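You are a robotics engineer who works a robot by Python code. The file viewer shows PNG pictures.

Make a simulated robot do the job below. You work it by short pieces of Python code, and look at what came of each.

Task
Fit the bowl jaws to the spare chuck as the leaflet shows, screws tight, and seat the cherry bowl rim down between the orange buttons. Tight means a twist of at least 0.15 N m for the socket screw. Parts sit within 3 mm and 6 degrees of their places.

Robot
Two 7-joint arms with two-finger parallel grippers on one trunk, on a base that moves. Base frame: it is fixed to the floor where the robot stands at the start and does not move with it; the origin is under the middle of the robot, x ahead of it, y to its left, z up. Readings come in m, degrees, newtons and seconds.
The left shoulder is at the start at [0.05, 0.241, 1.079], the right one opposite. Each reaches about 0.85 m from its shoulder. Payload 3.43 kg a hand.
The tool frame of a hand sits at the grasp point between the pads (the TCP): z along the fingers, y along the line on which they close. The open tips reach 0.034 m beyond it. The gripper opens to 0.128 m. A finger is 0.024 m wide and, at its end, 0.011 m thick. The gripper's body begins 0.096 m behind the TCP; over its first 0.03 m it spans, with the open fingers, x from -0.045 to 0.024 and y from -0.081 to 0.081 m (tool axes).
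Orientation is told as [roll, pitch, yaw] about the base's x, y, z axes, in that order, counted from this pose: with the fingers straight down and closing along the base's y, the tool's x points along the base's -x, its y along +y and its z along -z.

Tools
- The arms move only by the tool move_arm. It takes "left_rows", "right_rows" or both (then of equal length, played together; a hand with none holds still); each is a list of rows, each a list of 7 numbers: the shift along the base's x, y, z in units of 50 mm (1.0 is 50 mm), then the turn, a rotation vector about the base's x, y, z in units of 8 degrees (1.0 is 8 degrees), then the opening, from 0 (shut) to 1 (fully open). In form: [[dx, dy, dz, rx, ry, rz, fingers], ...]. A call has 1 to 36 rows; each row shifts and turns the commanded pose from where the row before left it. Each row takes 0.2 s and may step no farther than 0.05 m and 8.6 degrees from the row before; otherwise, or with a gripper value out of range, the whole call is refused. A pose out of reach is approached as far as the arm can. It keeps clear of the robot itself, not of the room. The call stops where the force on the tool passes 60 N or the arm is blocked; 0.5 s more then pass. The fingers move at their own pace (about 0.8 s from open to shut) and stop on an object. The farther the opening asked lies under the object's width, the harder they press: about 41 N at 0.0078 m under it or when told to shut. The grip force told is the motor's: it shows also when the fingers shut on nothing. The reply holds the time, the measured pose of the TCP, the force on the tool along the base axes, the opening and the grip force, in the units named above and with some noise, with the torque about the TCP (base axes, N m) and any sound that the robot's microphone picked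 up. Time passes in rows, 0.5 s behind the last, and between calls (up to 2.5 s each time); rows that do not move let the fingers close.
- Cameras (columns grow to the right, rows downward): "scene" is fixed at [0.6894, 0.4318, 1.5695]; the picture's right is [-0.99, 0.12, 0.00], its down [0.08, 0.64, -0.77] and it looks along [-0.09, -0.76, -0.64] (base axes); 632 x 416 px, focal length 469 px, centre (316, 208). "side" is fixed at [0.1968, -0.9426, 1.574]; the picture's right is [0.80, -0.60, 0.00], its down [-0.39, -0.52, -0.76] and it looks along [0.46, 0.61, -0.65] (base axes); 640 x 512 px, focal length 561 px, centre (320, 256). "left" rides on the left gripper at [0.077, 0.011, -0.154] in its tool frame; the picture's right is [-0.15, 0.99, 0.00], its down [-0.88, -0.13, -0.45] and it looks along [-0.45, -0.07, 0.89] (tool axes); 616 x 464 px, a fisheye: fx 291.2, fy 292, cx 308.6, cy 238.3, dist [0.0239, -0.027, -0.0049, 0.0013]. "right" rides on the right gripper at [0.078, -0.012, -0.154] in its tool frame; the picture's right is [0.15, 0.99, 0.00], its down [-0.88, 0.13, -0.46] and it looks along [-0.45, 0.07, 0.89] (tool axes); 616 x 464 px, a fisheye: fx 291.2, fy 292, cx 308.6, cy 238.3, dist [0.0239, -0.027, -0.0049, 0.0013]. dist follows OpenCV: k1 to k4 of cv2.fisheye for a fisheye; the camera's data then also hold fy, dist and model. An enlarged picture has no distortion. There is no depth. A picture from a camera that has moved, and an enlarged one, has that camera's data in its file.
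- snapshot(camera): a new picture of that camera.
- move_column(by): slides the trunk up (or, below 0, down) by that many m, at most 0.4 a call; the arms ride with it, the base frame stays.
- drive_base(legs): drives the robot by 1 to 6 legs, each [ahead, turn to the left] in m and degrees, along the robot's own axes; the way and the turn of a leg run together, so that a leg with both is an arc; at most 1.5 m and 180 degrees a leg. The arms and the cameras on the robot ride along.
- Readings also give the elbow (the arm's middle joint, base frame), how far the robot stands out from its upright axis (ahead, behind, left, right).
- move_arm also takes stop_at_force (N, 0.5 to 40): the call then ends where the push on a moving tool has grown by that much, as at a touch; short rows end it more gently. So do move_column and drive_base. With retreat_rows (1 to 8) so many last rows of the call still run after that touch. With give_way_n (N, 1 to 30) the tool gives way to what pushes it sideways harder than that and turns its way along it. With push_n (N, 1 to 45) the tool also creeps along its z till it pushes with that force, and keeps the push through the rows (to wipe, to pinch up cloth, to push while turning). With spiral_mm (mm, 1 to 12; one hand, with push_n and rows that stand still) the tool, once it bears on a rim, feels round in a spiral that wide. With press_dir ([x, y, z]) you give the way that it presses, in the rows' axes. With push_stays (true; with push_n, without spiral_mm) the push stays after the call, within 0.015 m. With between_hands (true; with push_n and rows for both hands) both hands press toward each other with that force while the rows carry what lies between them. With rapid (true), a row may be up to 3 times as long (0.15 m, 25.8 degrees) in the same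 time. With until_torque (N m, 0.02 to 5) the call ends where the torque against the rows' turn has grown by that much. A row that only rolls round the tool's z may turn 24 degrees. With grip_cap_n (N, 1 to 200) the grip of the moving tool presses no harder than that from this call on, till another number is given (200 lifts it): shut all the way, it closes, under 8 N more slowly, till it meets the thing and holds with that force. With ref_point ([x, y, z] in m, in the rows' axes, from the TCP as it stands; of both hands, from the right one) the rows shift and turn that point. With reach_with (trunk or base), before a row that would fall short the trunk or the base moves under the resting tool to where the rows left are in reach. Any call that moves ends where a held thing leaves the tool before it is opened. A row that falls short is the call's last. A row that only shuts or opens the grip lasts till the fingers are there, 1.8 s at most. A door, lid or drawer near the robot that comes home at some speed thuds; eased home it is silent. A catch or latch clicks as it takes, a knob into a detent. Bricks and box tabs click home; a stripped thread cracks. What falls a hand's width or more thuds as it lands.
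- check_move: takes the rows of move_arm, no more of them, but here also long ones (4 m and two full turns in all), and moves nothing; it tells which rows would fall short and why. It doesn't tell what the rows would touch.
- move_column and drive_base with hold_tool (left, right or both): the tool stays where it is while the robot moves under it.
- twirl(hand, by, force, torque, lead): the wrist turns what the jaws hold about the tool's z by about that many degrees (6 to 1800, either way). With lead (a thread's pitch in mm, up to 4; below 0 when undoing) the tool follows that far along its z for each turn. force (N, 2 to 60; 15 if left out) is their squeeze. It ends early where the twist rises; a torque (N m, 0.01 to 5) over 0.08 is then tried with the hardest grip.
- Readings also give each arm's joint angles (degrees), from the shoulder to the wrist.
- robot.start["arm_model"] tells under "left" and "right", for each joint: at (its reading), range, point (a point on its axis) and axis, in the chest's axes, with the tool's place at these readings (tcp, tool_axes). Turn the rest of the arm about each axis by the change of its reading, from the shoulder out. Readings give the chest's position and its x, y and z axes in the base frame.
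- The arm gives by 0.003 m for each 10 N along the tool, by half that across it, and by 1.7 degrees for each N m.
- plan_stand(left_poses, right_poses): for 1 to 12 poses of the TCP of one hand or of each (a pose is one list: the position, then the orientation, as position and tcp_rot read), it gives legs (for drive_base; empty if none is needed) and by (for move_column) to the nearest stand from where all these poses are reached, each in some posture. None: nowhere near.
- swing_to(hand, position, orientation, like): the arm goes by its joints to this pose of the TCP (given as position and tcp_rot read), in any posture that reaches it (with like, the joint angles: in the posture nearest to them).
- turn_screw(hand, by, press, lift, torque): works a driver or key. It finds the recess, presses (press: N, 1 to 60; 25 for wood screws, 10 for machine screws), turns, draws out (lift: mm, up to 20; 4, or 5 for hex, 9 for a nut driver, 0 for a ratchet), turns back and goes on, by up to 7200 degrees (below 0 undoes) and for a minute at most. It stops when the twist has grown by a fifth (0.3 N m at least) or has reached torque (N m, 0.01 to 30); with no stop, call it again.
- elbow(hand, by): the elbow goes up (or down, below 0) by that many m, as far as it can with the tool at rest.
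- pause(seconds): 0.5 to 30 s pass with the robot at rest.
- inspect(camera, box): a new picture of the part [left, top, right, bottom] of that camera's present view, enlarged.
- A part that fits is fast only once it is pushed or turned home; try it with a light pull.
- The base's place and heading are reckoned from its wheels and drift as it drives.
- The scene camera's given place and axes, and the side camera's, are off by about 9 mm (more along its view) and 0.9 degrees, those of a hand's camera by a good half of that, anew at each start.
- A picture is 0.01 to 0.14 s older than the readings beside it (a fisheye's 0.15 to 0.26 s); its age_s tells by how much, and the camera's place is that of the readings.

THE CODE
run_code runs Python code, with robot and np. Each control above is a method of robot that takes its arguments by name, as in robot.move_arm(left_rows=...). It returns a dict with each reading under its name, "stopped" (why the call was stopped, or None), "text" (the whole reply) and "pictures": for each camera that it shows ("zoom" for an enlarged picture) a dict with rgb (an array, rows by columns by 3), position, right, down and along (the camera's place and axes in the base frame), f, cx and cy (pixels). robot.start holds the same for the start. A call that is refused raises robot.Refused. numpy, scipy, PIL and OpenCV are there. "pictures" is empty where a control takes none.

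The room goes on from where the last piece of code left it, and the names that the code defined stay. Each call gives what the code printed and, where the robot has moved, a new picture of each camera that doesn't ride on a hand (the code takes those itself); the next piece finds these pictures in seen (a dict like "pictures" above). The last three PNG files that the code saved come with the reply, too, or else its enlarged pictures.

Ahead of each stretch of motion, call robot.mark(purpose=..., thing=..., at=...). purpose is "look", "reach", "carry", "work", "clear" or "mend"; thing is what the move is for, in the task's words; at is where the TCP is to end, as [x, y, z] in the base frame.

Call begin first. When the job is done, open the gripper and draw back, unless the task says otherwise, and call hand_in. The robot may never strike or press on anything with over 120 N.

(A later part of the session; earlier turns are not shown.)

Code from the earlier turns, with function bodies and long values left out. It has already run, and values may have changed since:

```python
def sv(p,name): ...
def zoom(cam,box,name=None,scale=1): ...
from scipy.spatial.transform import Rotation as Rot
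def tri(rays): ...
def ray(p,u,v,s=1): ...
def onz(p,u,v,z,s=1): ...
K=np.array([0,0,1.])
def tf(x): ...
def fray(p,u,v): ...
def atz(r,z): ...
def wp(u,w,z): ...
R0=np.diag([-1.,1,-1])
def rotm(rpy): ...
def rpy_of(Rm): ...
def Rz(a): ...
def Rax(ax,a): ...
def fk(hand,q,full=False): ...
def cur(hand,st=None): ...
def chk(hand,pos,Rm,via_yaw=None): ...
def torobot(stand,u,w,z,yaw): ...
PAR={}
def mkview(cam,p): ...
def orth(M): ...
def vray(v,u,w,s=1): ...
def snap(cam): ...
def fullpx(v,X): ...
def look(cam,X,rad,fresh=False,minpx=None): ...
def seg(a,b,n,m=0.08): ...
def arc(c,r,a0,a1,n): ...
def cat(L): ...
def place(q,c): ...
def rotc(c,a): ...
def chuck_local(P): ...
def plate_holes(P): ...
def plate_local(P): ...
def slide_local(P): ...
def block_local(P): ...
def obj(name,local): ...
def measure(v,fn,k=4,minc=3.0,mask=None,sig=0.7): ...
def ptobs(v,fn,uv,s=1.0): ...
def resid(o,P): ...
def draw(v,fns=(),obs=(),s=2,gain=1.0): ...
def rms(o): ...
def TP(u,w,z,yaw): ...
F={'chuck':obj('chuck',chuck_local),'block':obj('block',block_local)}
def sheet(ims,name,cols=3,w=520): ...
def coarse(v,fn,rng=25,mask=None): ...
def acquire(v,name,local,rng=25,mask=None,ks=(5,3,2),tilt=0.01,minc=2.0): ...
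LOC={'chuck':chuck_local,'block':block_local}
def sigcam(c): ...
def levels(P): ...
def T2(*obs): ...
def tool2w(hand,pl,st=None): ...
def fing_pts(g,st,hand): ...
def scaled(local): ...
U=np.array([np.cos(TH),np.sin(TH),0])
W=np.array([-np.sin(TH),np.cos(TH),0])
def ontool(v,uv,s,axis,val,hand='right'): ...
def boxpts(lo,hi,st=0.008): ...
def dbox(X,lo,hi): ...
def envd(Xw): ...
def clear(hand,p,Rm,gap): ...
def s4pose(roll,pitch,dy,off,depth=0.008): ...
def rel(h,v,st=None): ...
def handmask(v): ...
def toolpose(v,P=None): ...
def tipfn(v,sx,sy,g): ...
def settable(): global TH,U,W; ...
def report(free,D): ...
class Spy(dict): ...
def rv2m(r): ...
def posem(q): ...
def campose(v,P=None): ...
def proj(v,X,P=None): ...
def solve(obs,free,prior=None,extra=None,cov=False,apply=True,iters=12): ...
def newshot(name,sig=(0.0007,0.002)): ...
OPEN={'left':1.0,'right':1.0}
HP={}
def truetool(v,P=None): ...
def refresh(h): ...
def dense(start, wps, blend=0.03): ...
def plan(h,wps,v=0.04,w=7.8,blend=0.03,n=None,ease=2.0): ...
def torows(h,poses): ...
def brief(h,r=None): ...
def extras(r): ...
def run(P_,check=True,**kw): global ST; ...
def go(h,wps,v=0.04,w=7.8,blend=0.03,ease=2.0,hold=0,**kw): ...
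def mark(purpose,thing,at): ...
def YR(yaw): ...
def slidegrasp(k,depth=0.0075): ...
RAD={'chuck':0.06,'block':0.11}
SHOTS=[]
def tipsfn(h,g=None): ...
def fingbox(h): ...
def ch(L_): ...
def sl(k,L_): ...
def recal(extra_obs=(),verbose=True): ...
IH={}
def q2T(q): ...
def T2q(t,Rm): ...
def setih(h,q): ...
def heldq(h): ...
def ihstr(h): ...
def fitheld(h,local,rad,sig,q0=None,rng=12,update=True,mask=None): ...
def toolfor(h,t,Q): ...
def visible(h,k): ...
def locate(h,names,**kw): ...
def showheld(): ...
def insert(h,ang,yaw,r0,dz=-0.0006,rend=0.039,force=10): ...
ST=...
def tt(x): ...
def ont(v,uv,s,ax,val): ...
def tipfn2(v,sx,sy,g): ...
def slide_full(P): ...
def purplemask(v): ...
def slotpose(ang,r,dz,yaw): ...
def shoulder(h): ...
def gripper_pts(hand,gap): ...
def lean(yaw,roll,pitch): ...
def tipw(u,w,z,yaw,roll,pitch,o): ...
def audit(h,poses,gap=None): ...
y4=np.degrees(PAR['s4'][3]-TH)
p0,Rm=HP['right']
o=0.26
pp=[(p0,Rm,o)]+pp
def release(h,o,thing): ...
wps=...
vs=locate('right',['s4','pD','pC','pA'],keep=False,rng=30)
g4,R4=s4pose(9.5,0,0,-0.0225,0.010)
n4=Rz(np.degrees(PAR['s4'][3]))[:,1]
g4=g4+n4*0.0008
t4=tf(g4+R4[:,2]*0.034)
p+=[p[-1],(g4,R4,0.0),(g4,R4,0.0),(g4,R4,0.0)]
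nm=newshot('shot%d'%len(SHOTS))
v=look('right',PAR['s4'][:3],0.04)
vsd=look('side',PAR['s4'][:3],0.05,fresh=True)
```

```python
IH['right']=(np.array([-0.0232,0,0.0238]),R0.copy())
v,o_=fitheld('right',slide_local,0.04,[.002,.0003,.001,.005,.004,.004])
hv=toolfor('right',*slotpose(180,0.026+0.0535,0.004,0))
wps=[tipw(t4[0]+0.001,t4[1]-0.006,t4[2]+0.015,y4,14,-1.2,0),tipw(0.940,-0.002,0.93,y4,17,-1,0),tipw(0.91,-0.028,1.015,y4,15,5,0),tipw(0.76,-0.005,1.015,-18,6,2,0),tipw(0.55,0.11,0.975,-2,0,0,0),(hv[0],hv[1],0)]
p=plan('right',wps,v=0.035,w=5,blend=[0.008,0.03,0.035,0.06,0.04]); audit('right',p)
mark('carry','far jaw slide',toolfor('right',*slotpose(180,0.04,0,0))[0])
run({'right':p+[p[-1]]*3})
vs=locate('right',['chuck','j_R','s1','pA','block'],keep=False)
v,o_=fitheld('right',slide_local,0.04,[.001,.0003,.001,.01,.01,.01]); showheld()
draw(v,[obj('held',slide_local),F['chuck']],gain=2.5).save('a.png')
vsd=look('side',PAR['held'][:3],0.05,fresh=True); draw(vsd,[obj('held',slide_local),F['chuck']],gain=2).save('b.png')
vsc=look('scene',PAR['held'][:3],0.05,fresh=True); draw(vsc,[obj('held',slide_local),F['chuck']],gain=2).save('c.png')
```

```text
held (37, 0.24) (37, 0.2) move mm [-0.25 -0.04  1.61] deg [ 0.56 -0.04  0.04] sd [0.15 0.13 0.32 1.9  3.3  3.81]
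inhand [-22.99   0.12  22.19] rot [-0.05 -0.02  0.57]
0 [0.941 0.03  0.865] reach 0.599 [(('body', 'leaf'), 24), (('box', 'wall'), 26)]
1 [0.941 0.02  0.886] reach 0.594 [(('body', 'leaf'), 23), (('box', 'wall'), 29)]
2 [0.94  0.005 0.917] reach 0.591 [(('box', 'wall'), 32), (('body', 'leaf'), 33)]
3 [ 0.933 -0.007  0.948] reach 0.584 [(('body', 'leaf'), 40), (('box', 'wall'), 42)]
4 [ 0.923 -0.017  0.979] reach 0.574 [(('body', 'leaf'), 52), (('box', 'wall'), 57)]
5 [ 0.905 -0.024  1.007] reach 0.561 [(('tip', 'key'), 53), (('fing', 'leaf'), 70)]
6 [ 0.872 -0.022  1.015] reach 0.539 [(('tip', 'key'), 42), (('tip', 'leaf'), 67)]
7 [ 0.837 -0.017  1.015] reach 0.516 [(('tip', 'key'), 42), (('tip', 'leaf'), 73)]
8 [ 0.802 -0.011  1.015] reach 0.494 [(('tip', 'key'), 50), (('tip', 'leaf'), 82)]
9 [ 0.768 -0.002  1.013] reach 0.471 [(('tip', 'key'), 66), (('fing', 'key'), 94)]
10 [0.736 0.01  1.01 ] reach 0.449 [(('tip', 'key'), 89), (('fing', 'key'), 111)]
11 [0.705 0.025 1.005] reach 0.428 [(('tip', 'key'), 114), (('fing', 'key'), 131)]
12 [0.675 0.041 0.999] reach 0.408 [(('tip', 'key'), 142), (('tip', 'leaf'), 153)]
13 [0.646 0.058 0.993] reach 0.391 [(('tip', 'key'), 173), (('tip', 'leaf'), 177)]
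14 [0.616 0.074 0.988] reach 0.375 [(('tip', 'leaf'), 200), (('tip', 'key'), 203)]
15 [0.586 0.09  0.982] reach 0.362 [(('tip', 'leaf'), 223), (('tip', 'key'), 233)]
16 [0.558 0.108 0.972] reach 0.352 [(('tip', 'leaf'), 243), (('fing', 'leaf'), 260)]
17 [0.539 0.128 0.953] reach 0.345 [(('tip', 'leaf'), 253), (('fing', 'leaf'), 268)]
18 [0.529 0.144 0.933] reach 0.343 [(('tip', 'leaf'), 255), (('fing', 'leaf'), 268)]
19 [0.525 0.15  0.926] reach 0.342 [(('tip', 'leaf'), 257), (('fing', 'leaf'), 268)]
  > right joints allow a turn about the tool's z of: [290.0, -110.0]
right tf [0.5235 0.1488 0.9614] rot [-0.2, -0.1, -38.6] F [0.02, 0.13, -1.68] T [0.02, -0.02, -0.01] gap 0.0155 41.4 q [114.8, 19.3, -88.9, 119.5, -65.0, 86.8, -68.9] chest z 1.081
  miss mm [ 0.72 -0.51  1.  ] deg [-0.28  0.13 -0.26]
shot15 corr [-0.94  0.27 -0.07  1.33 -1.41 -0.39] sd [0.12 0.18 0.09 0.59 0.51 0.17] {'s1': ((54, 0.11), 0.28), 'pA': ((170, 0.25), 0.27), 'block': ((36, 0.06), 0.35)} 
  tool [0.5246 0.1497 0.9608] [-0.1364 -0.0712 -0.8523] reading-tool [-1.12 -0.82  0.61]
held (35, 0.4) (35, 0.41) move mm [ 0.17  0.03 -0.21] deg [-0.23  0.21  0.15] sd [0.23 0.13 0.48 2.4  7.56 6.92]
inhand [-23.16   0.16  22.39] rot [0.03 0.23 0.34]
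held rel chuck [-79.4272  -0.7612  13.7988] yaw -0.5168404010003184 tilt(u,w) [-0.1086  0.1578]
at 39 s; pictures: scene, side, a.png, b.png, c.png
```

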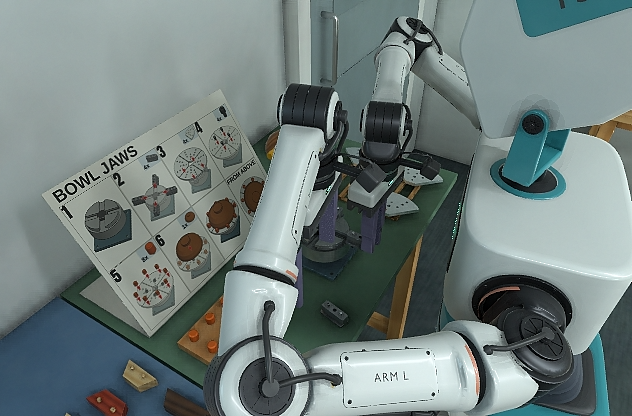

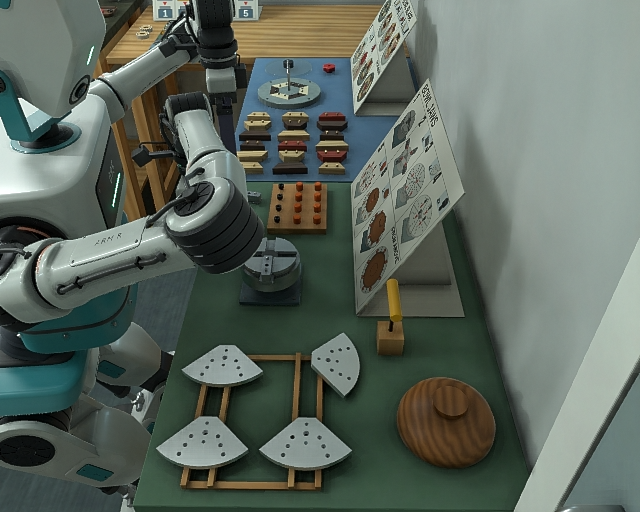

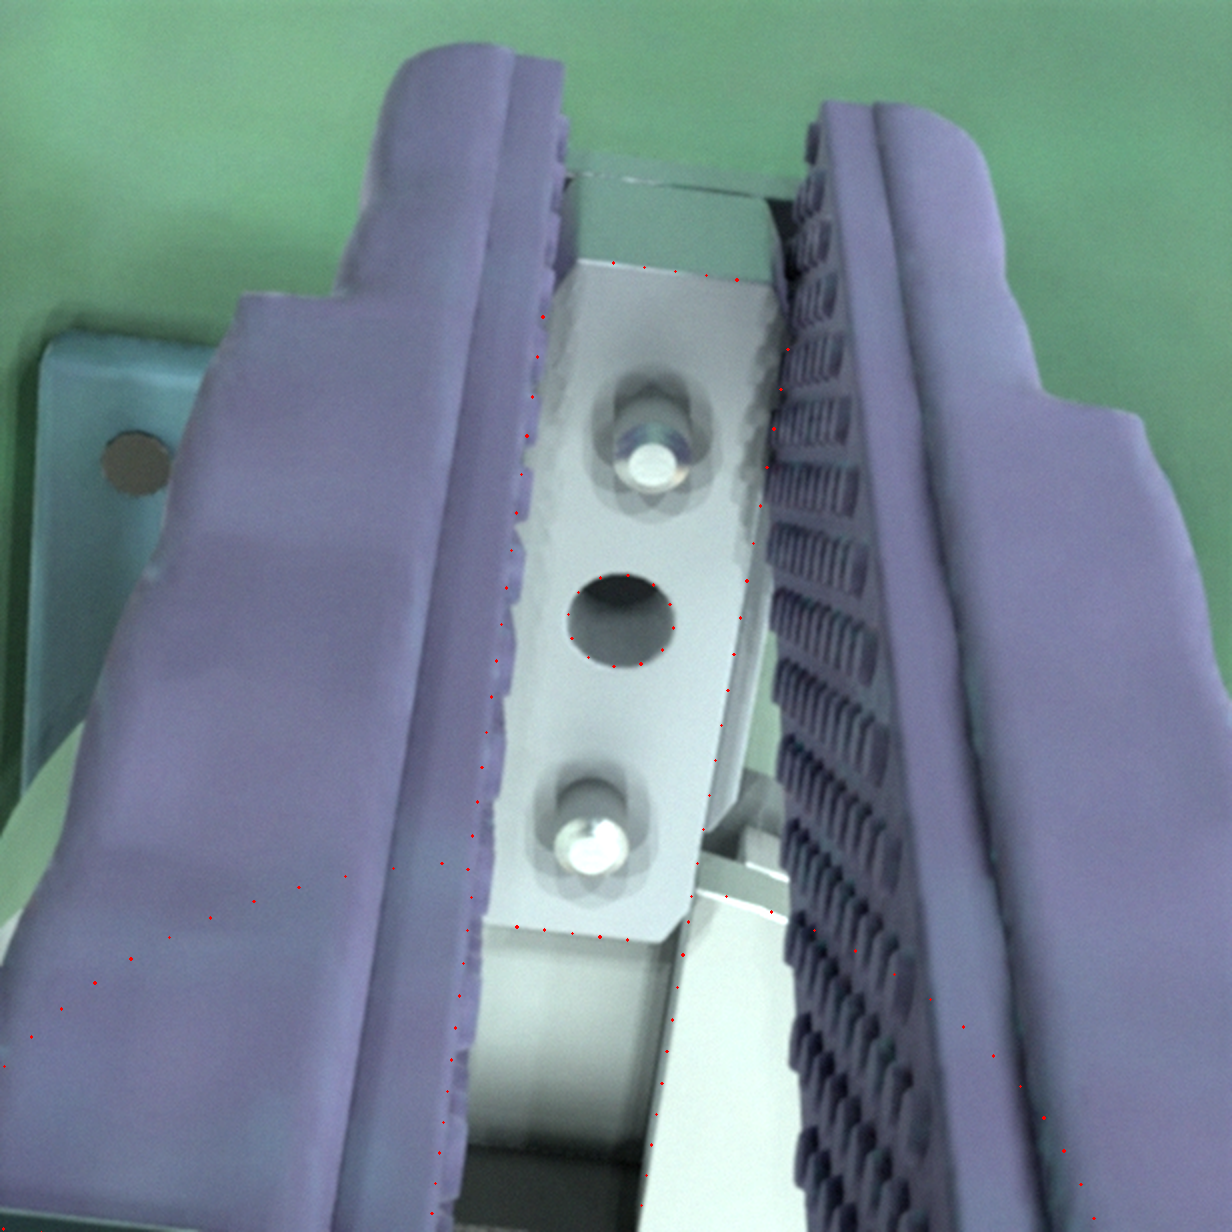

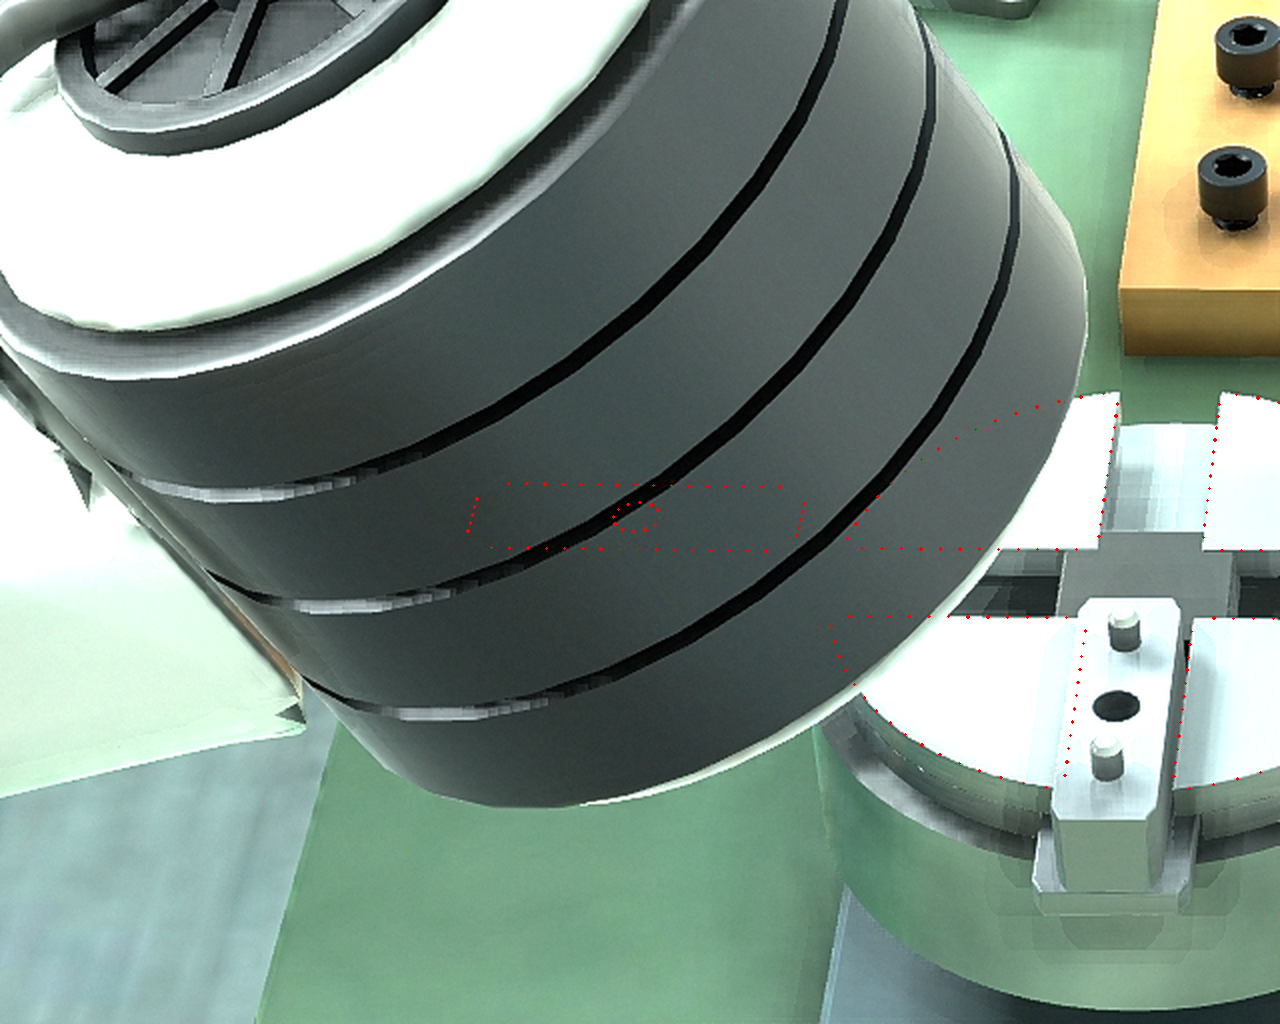

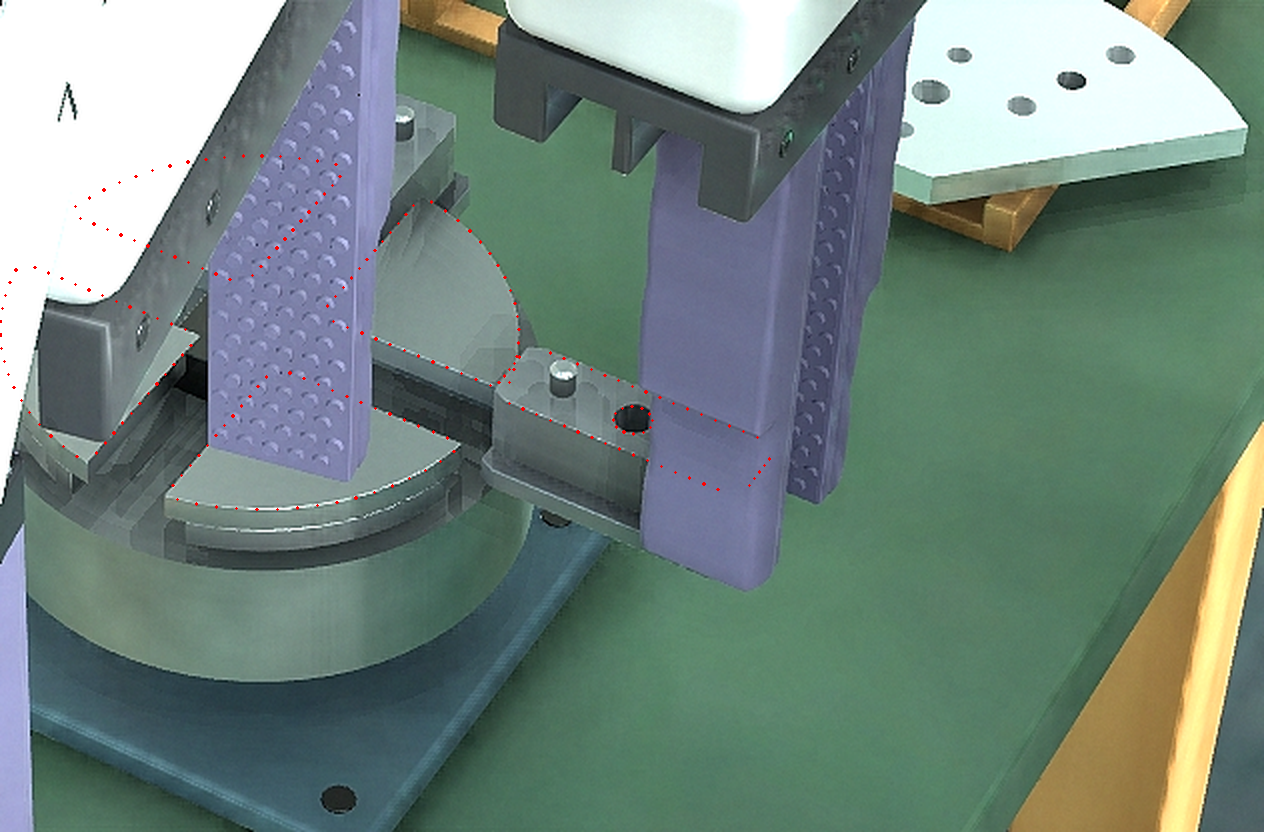

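```python
def joint(h,o1,cams,local,rad,sig=(.002,.002,.002,.03,.01,.01),q0=None):
    obs=[o1]; q0=PAR['held'].copy() if q0 is None else q0; vv=[]
    for c in cams:
        v=look(c,PAR['held'][:3],rad,fresh=True); o2=acquire(v,'held',local,rng=4,mask=purplemask(v)); obs.append(o2); vv.append(v)
    P,D=solve(obs,{'held':None},{'held':(q0,np.array(sig))},cov=True); print('joint',[rms(o) for o in obs],np.round(D['held']*1000,2)); showheld()
    setih(h,PAR['held']); print(ihstr(h)); return vv
joint('right',o_,['scene'],slide_local,0.05)
def nose_down(h,ang,yaw,dz=0.0003,r=0.0778):
    t=toolfor(h,*slotpose(ang,r,dz,yaw))
    go(h,[(t[0]+K*0.002,t[1],0),(t[0],t[1],0)],v=0.002,blend=0.002,ease=1.5,hold=3)
nose_down('right',180,0)
vs=locate('right',['chuck','j_R','s1','pA','block'],keep=False)
v,o_=fitheld('right',slide_local,0.04,[.001,.0003,.0003,.01,.003,.003]); showheld()
vv=joint('right',o_,['scene'],slide_local,0.05,sig=(.002,.002,.002,.03,.004,.004))
draw(vv[0],[obj('held',slide_local),F['chuck']],gain=2).save('a.png')
```

```text
joint [(35, 0.38), (31, 0.35)] [0.04 0.03 0.07 2.31 4.98 4.34]
held rel chuck [-79.6231  -0.7778  14.1663] yaw -0.5361435260619457 tilt(u,w) [-1.1891  0.3317]
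inhand [-22.97   0.14  22.03] rot [-1.06  0.39  0.31]
  > right joints allow a turn about the tool's z of: [290.0, -110.0]
right tf [0.5262 0.1493 0.9574] rot [0.8, -0.3, -38.2] F [0.39, 0.32, -1.18] T [0.0, 0.01, 0.01] gap 0.0155 41.0 q [114.2, 20.0, -89.1, 120.3, -66.4, 85.7, -69.2] chest z 1.081
  miss mm [-0.08  1.29  0.46] deg [-0.05  0.2  -0.26]
shot16 corr [-0.17 -1.08  0.24  1.62 -0.51  0.38] sd [0.12 0.18 0.09 0.59 0.51 0.17] {'s1': ((54, 0.1), 0.36), 'pA': ((170, 0.25), 0.26), 'block': ((36, 0.08), 0.45)} 
  tool [0.5266 0.1504 0.9565] [ 0.9842 -0.2261 -0.5545] reading-tool [-0.39 -1.05  0.94]
held (36, 0.18) (36, 0.23) move mm [ 0.01 -0.04 -0.1 ] deg [0.08 0.03 0.01] sd [0.12 0.06 0.23 2.29 2.74 2.58]
inhand [-22.98   0.1   22.12] rot [-1.03  0.42  0.4 ]
held rel chuck [-77.5036   0.452    9.8085] yaw -0.15109710121674716 tilt(u,w) [-0.0517  0.1872]
joint [(36, 0.22), (32, 0.24)] [0.03 0.03 0.06 2.21 3.04 2.74]
held rel chuck [-77.534    0.4496   9.859 ] yaw -0.17491635297122898 tilt(u,w) [-0.181   0.2087]
inhand [-22.95   0.1   22.07] rot [-1.16  0.44  0.37]
at 40 s; pictures: scene, side, a.png
```

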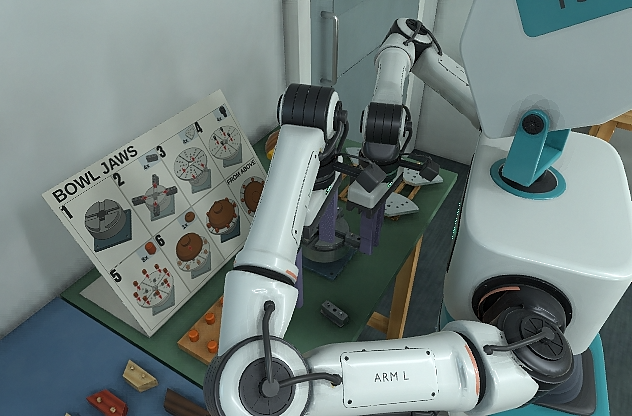

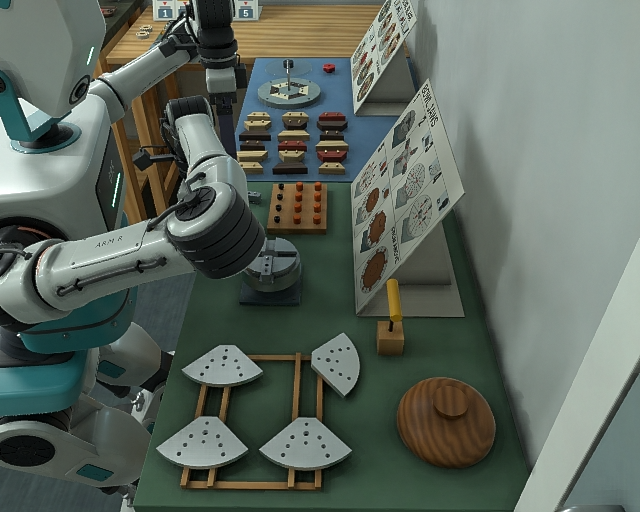

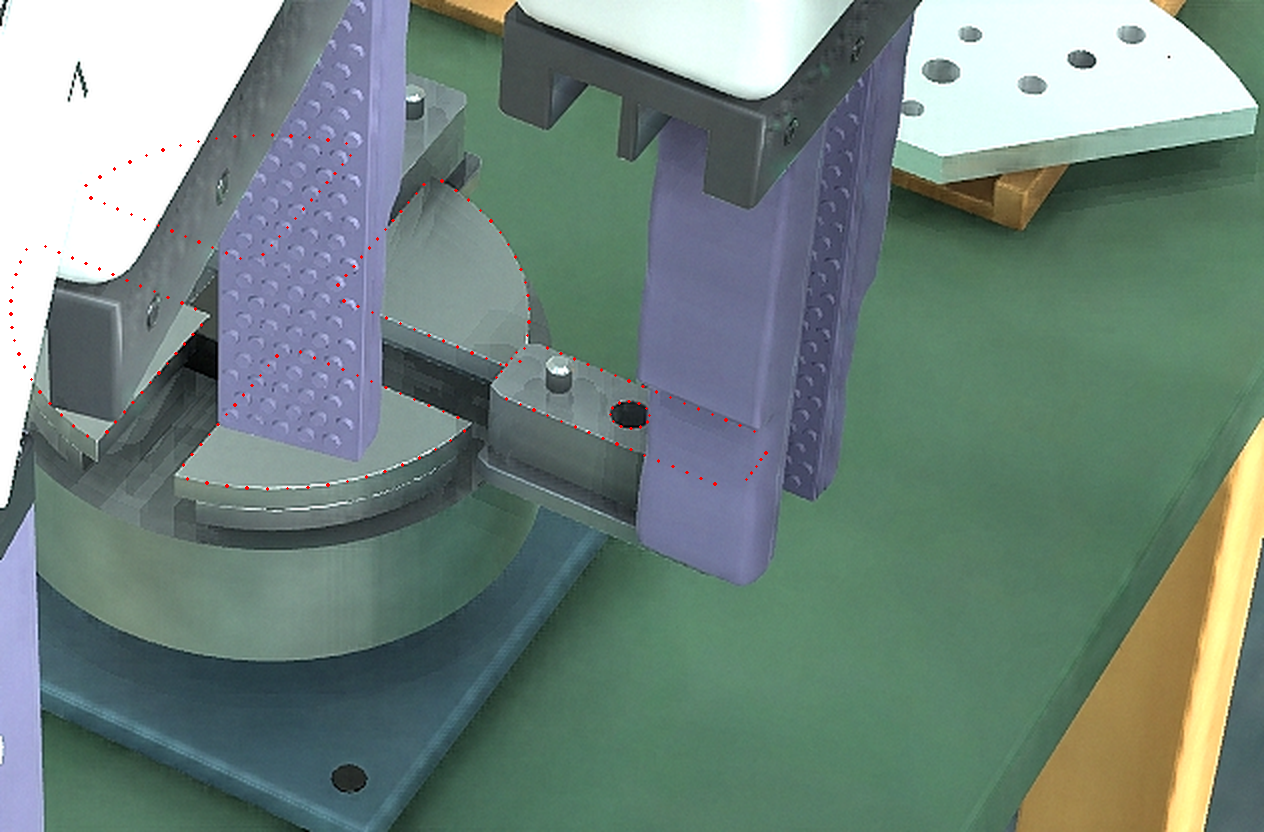

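```python
IH['right']=(IH['right'][0],R0@Rot.from_euler('xyz',[-0.2,0.35,0.35],degrees=True).as_matrix())
insert('right',180,0,0.0775,dz=-0.0002,rend=0.038,force=12)
vs=locate('right',['chuck','j_R','s1','pA','block'],keep=False)
v,o_=fitheld('right',slide_local,0.04,[.001,.0003,.0003,.01,.003,.003]); showheld()
vv=joint('right',o_,['scene'],slide_local,0.05,sig=(.002,.002,.002,.03,.004,.004))
draw(vv[0],[obj('held',slide_local),F['chuck']],gain=2).save('a.png')
```

```text
> right joints allow a turn about the tool's z of: [310.0, -100.0]
right tf [0.5639 0.1492 0.9562] rot [0.5, -0.4, -37.8] F [-1.68, 0.37, 0.24] T [0.02, 0.09, -0.03] gap 0.0154 40.8 q [113.3, 21.3, -91.1, 114.7, -67.6, 87.4, -76.7] chest z 1.0791
  miss mm [-1.79  0.16 -0.36] deg [ 0.19 -0.1   0.29]
shot17 corr [ 0.31 -0.73  0.5   1.9  -0.84 -0.49] sd [0.1  0.12 0.05 0.45 0.43 0.13] {'chuck': ((37, 0.52), 0.81), 'j_R': ((25, 0.22), 0.56), 's1': ((54, 0.1), 0.32), 'pA': ((170, 0.25), 0.34), 'block': ((45, 0.11), 0.49)} 
  tool [0.5644 0.1502 0.9555] [ 0.5302 -0.2769 -0.0943] reading-tool [-0.58 -1.02  0.72]
held (35, 0.31) (35, 0.31) move mm [ 0.01 -0.04  0.06] deg [-0.32 -0.02 -0.05] sd [0.11 0.06 0.22 2.35 2.74 2.58]
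inhand [-22.95   0.05  22.01] rot [-0.19  0.3   0.03]
held rel chuck [-39.6972   0.2387   8.9638] yaw -0.0625498690573746 tilt(u,w) [0.3375 0.0211]
joint [(35, 0.33), (16, 0.65)] [0.04 0.04 0.08 2.37 3.19 2.93]
held rel chuck [-39.6521   0.2542   8.863 ] yaw -0.13632294184718377 tilt(u,w) [ 0.1811 -0.082 ]
inhand [-23.     0.07  22.11] rot [-0.35  0.19 -0.04]
at 44 s; pictures: scene, side, a.png
```

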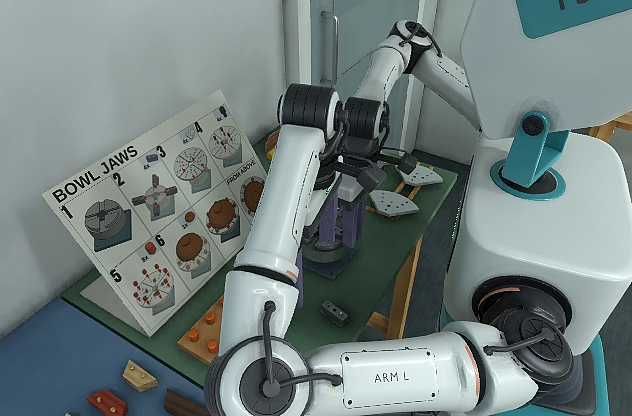

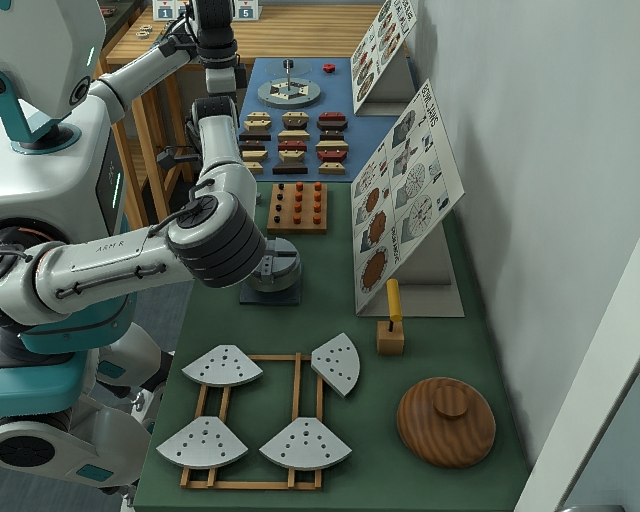

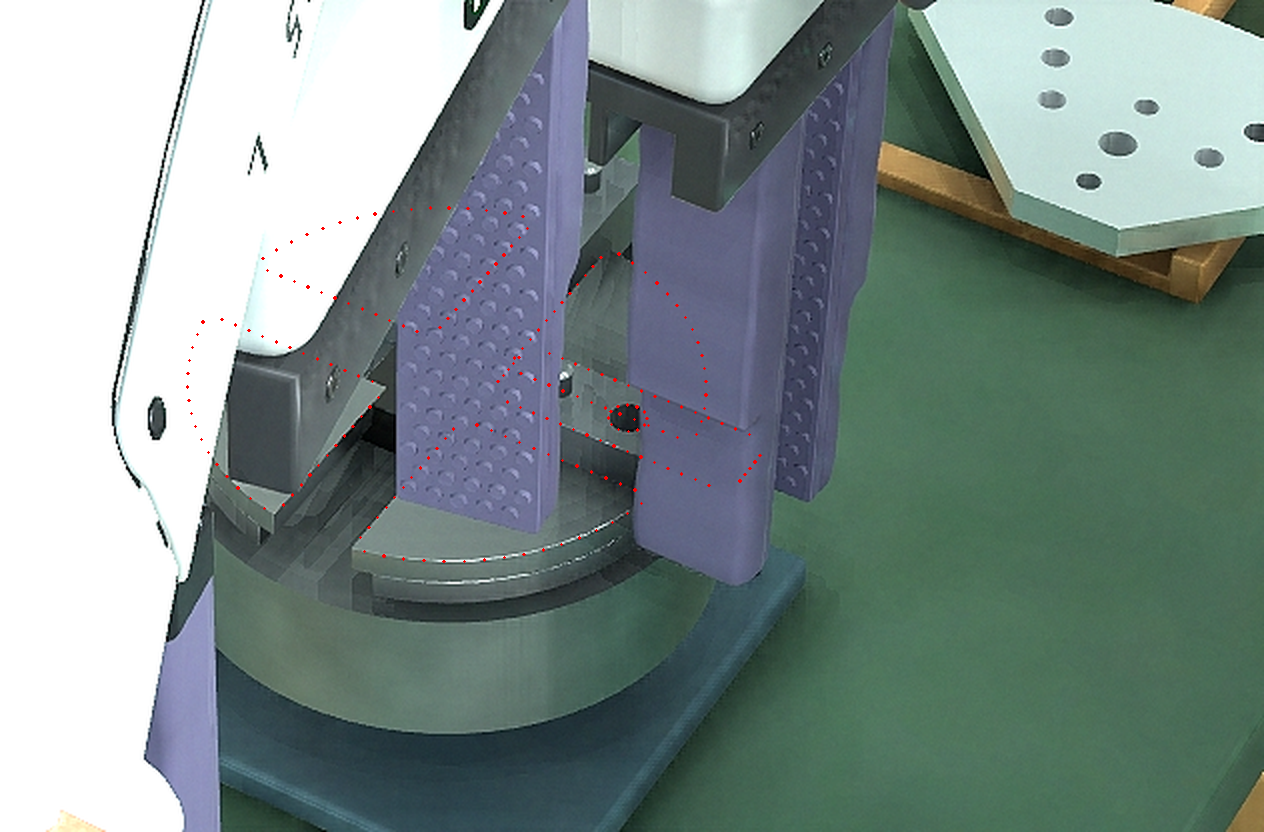

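```python
PAR['j_N']=PAR['held'].copy(); PAR['j_N'][4:]=0; LOC['j_N']=slide_local; RAD['j_N']=0.035
def both(wl,wr,vl=0.035,vr=0.035,bl=0.03,br=0.03,hold=3,dl=0,dr=0,**kw):
    pl=plan('left',wl,v=vl,blend=bl); pr=plan('right',wr,v=vr,blend=br)
    pl=[(HP['left'][0],HP['left'][1],OPEN['left'])]*dl+pl; pr=[(HP['right'][0],HP['right'][1],OPEN['right'])]*dr+pr
    N=max(len(pl),len(pr))+hold
    return run({'left':pl+[pl[-1]]*(N-len(pl)),'right':pr+[pr[-1]]*(N-len(pr))},**kw)
def plategrasp(k,yawoff,depth=0.007):
    t,Q=posem(PAR[k]); Rm=Q@Rz(yawoff)@R0
    return t+Q@np.array([0.013,0,0.034-depth]),Rm
release('right',0.22,'far jaw slide')
gA,RA=plategrasp('pA',90); g1,R1=slidegrasp('s1',0.006)
locate('left',['s1','s2','block'],keep=False,verbose=False)
p0,Rm=HP['right']
mark('reach','jaw slide (left hand) and jaw plate (right hand)',g1)
both([(g1+K*0.026,R1,0.27)],[(p0+K*0.035-U*0.004,Rm,0.25),(gA+K*0.07+W*0.03,RA,0.7),(gA+K*0.03,RA,0.75)],br=[0.025,0.04],dl=2)
vs=locate('left',['s1','chuck','j_N','s2','block'],keep=True)
draw(vs['s1'],[F['s1'],tipsfn('left')],gain=2).save('a.png')
vs=locate('right',['pA','pB','pC','chuck','j_R','j_N'],keep=False)
draw(vs['pA'],[F['pA'],tipsfn('right')],gain=1.5).save('b.png')
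```

```text
> right joints allow a turn about the tool's z of: [310.0, -100.0]
right tf [0.5662 0.1481 0.9554] rot [0.5, -0.3, -37.9] F [-1.67, 0.89, 0.26] T [-0.01, 0.0, 0.02] gap 0.0282 0.0 q [113.2, 21.5, -91.2, 114.5, -67.7, 87.4, -76.9] chest z 1.0791
  miss mm [ 2.18 -0.9   0.43] deg [-0.05 -0.   -0.03]
  > left joints allow a turn about the tool's z of: [60.0, -330.0]
  > right joints allow a turn about the tool's z of: [270.0, -70.0]
left tf [0.5293 0.2768 0.9231] rot [0.0, 0.2, -49.6] F [-0.07, -0.2, -0.02] T [-0.02, 0.04, 0.01] gap 0.0344 0.1 q [98.6, 33.6, -82.1, 125.9, -76.7, 96.1, -109.0] chest z 1.0815
  miss mm [-0.65 -0.35  0.81] deg [ 0.13  0.02 -0.07]
right tf [ 0.5679 -0.0586  0.9254] rot [0.1, -0.1, -38.1] F [0.03, -0.06, -0.07] T [0.04, -0.01, 0.0] gap 0.0958 0.1 q [109.1, 66.0, -91.1, 137.7, -72.7, 95.2, -96.7] chest z 1.0815
  miss mm [ 0.9  -0.12 -2.16] deg [-0.07 -0.03  0.37]
shot19 corr [ 0.08  0.11 -1.78 -2.37 -2.78  1.37] sd [0.28 0.27 0.19 1.17 1.37 0.41] {'s1': ((54, 0.15), 0.45), 's2': ((54, 0.1), 0.48)} 
  tool [0.5293 0.2775 0.9227] [  0.1026  -0.1005 -11.9134] reading-tool [ 0.02 -0.61  0.4 ]
shot20 corr [ 0.51 -0.83  0.6   1.74 -0.39 -1.52] sd [0.1  0.11 0.06 0.47 0.5  0.16] {'pA': ((164, 0.34), 0.38), 'pB': ((167, 0.27), 0.27), 'chuck': ((79, 0.31), 0.49), 'j_N': ((53, 0.14), 0.26)} 
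  tool [ 0.5697 -0.0571  0.9248] [ 0.0573 -0.0228 -0.3209] reading-tool [-1.86 -1.55  0.56]
at 48 s; pictures: scene, side, a.png, b.png
```

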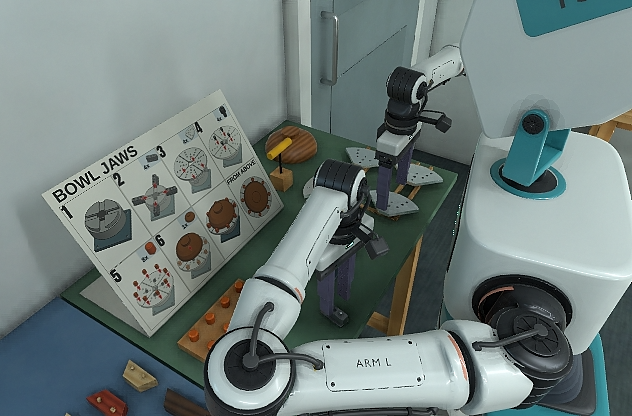

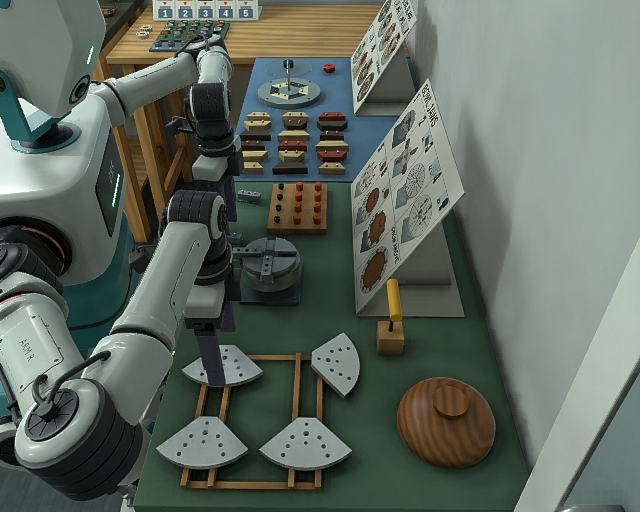

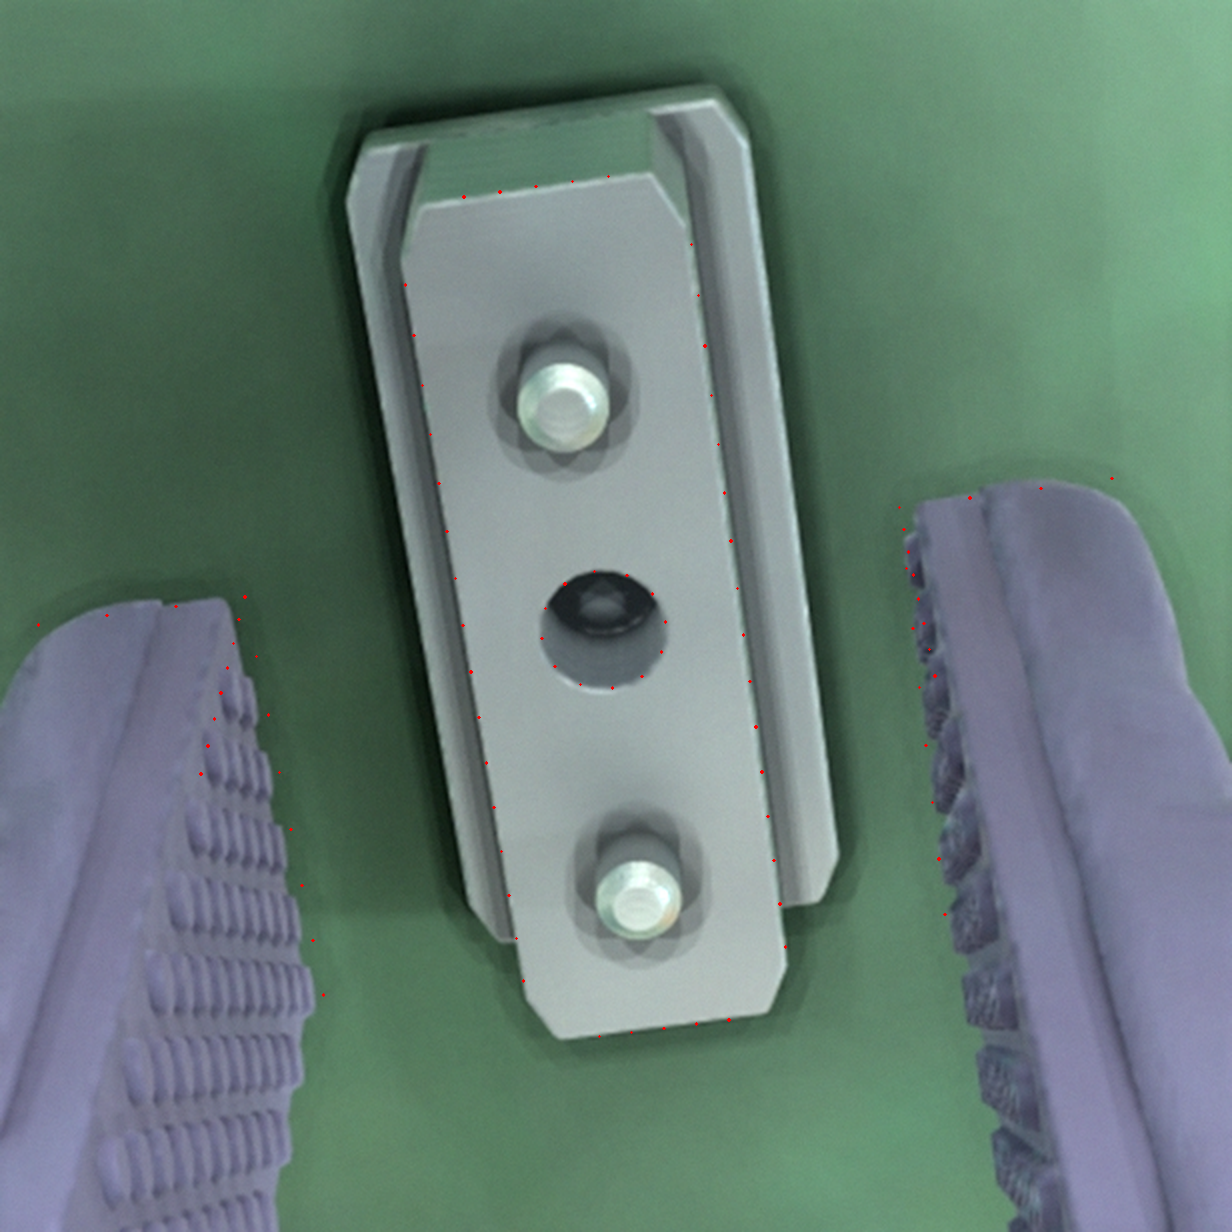

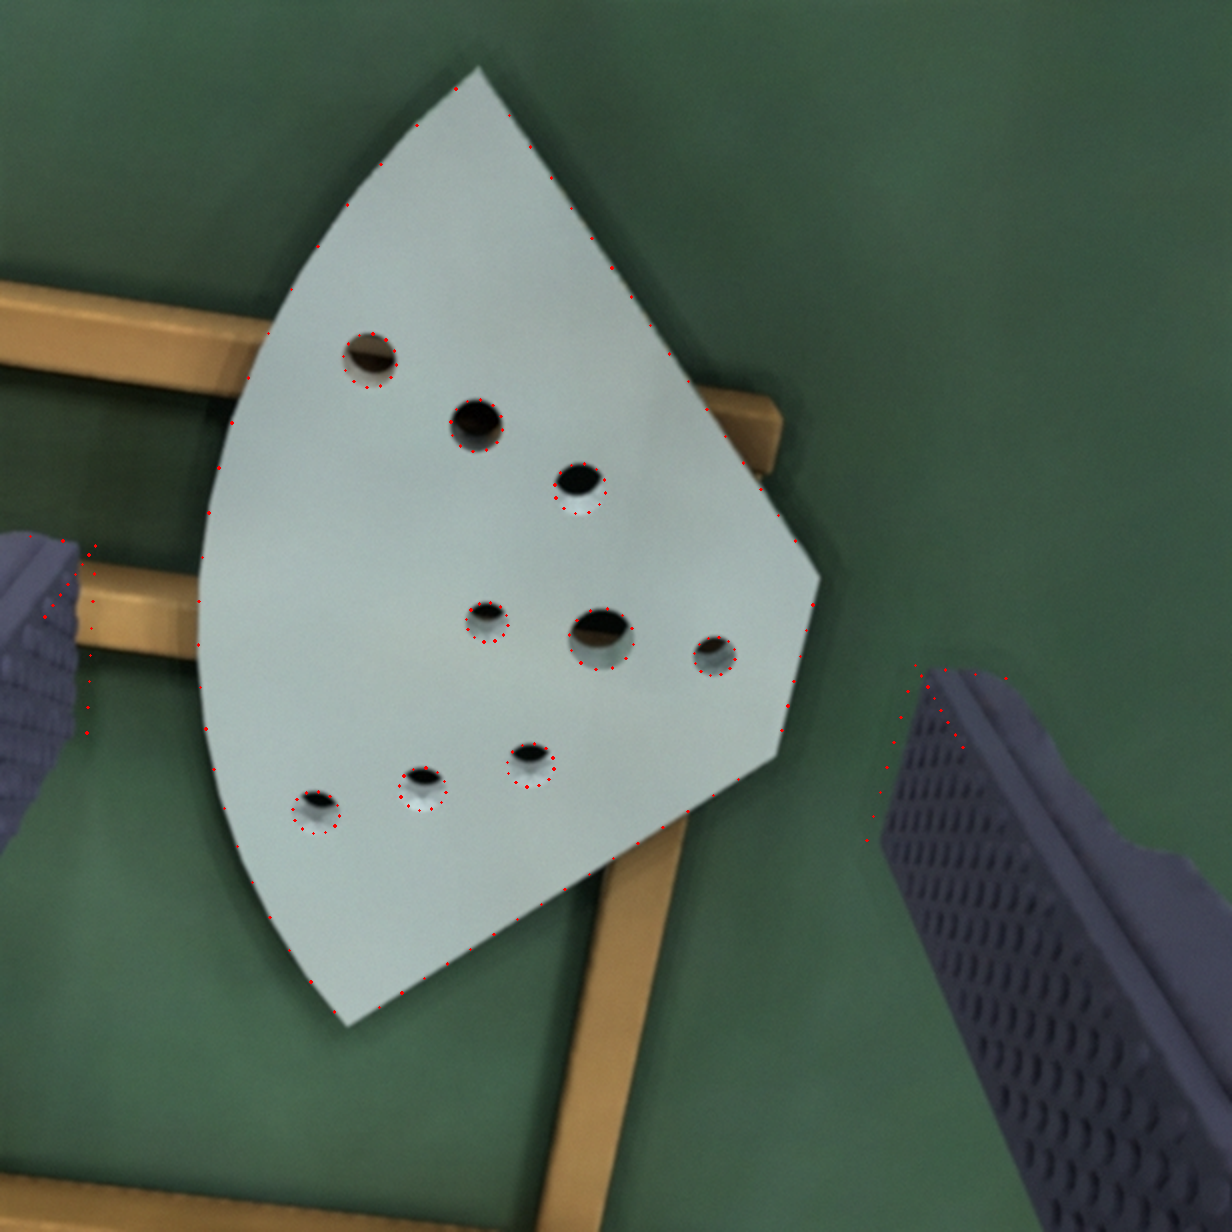

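```python
def grab(h,g,Rg,thing,v=0.012,o=None,**kw):
    o=OPEN[h] if o is None else o
    p=plan(h,[(g,Rg,o)],v=v,ease=1.5); p+=[p[-1],(g,Rg,0.0),(g,Rg,0.0),(g,Rg,0.0)]
    mark('reach',thing,g); return run({h:p},**kw)
g1,R1=slidegrasp('s1',0.006)
grab('left',g1,R1,'jaw slide')
vs=locate('left',['chuck','j_N','s2','block'],keep=False)
v,o_=fitheld('left',slide_local,0.035,[.002,.002,.0001,.03,.001,.001],q0=PAR['s1'])
draw(v,[obj('held',slide_local),tipsfn('left')],gain=2).save('a.png')
vsc=look('scene',PAR['held'][:3],0.04,fresh=True); draw(vsc,[obj('held',slide_local),fingbox('left')],gain=2,s=4).crop((750,300,1750,1200)).save('b.png')
```

```text
> left joints allow a turn about the tool's z of: [60.0, -320.0]
left tf [0.5287 0.2774 0.8995] rot [0.0, 0.2, -49.6] F [-0.06, 0.23, 0.07] T [0.04, 0.02, 0.02] gap 0.0157 41.1 q [95.9, 34.0, -84.3, 127.2, -80.7, 94.3, -108.6] chest z 1.0815
  miss mm [-1.46  0.75  1.37] deg [ 0.17 -0.   -0.  ]
shot21 corr [-0.65 -0.87 -0.01 -0.59 -1.12 -0.6 ] sd [0.37 0.5  0.47 1.83 1.96 1.66] {'s2': ((54, 0.09), 0.26)} 
  tool [0.5281 0.2772 0.8988] [  0.1394   0.0624 -11.9618] reading-tool [0.67 0.17 0.66]
held (46, 0.45) (46, 0.76) move mm [-0.29 -0.52  0.02] deg [-0.19  0.02  0.02] sd [0.03 0.04 0.09 1.44 0.97 0.98]
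inhand [-1.02 -0.03 29.43] rot [-0.14 -0.03 -0.16]
at 51 s; pictures: scene, side, a.png, b.png
```

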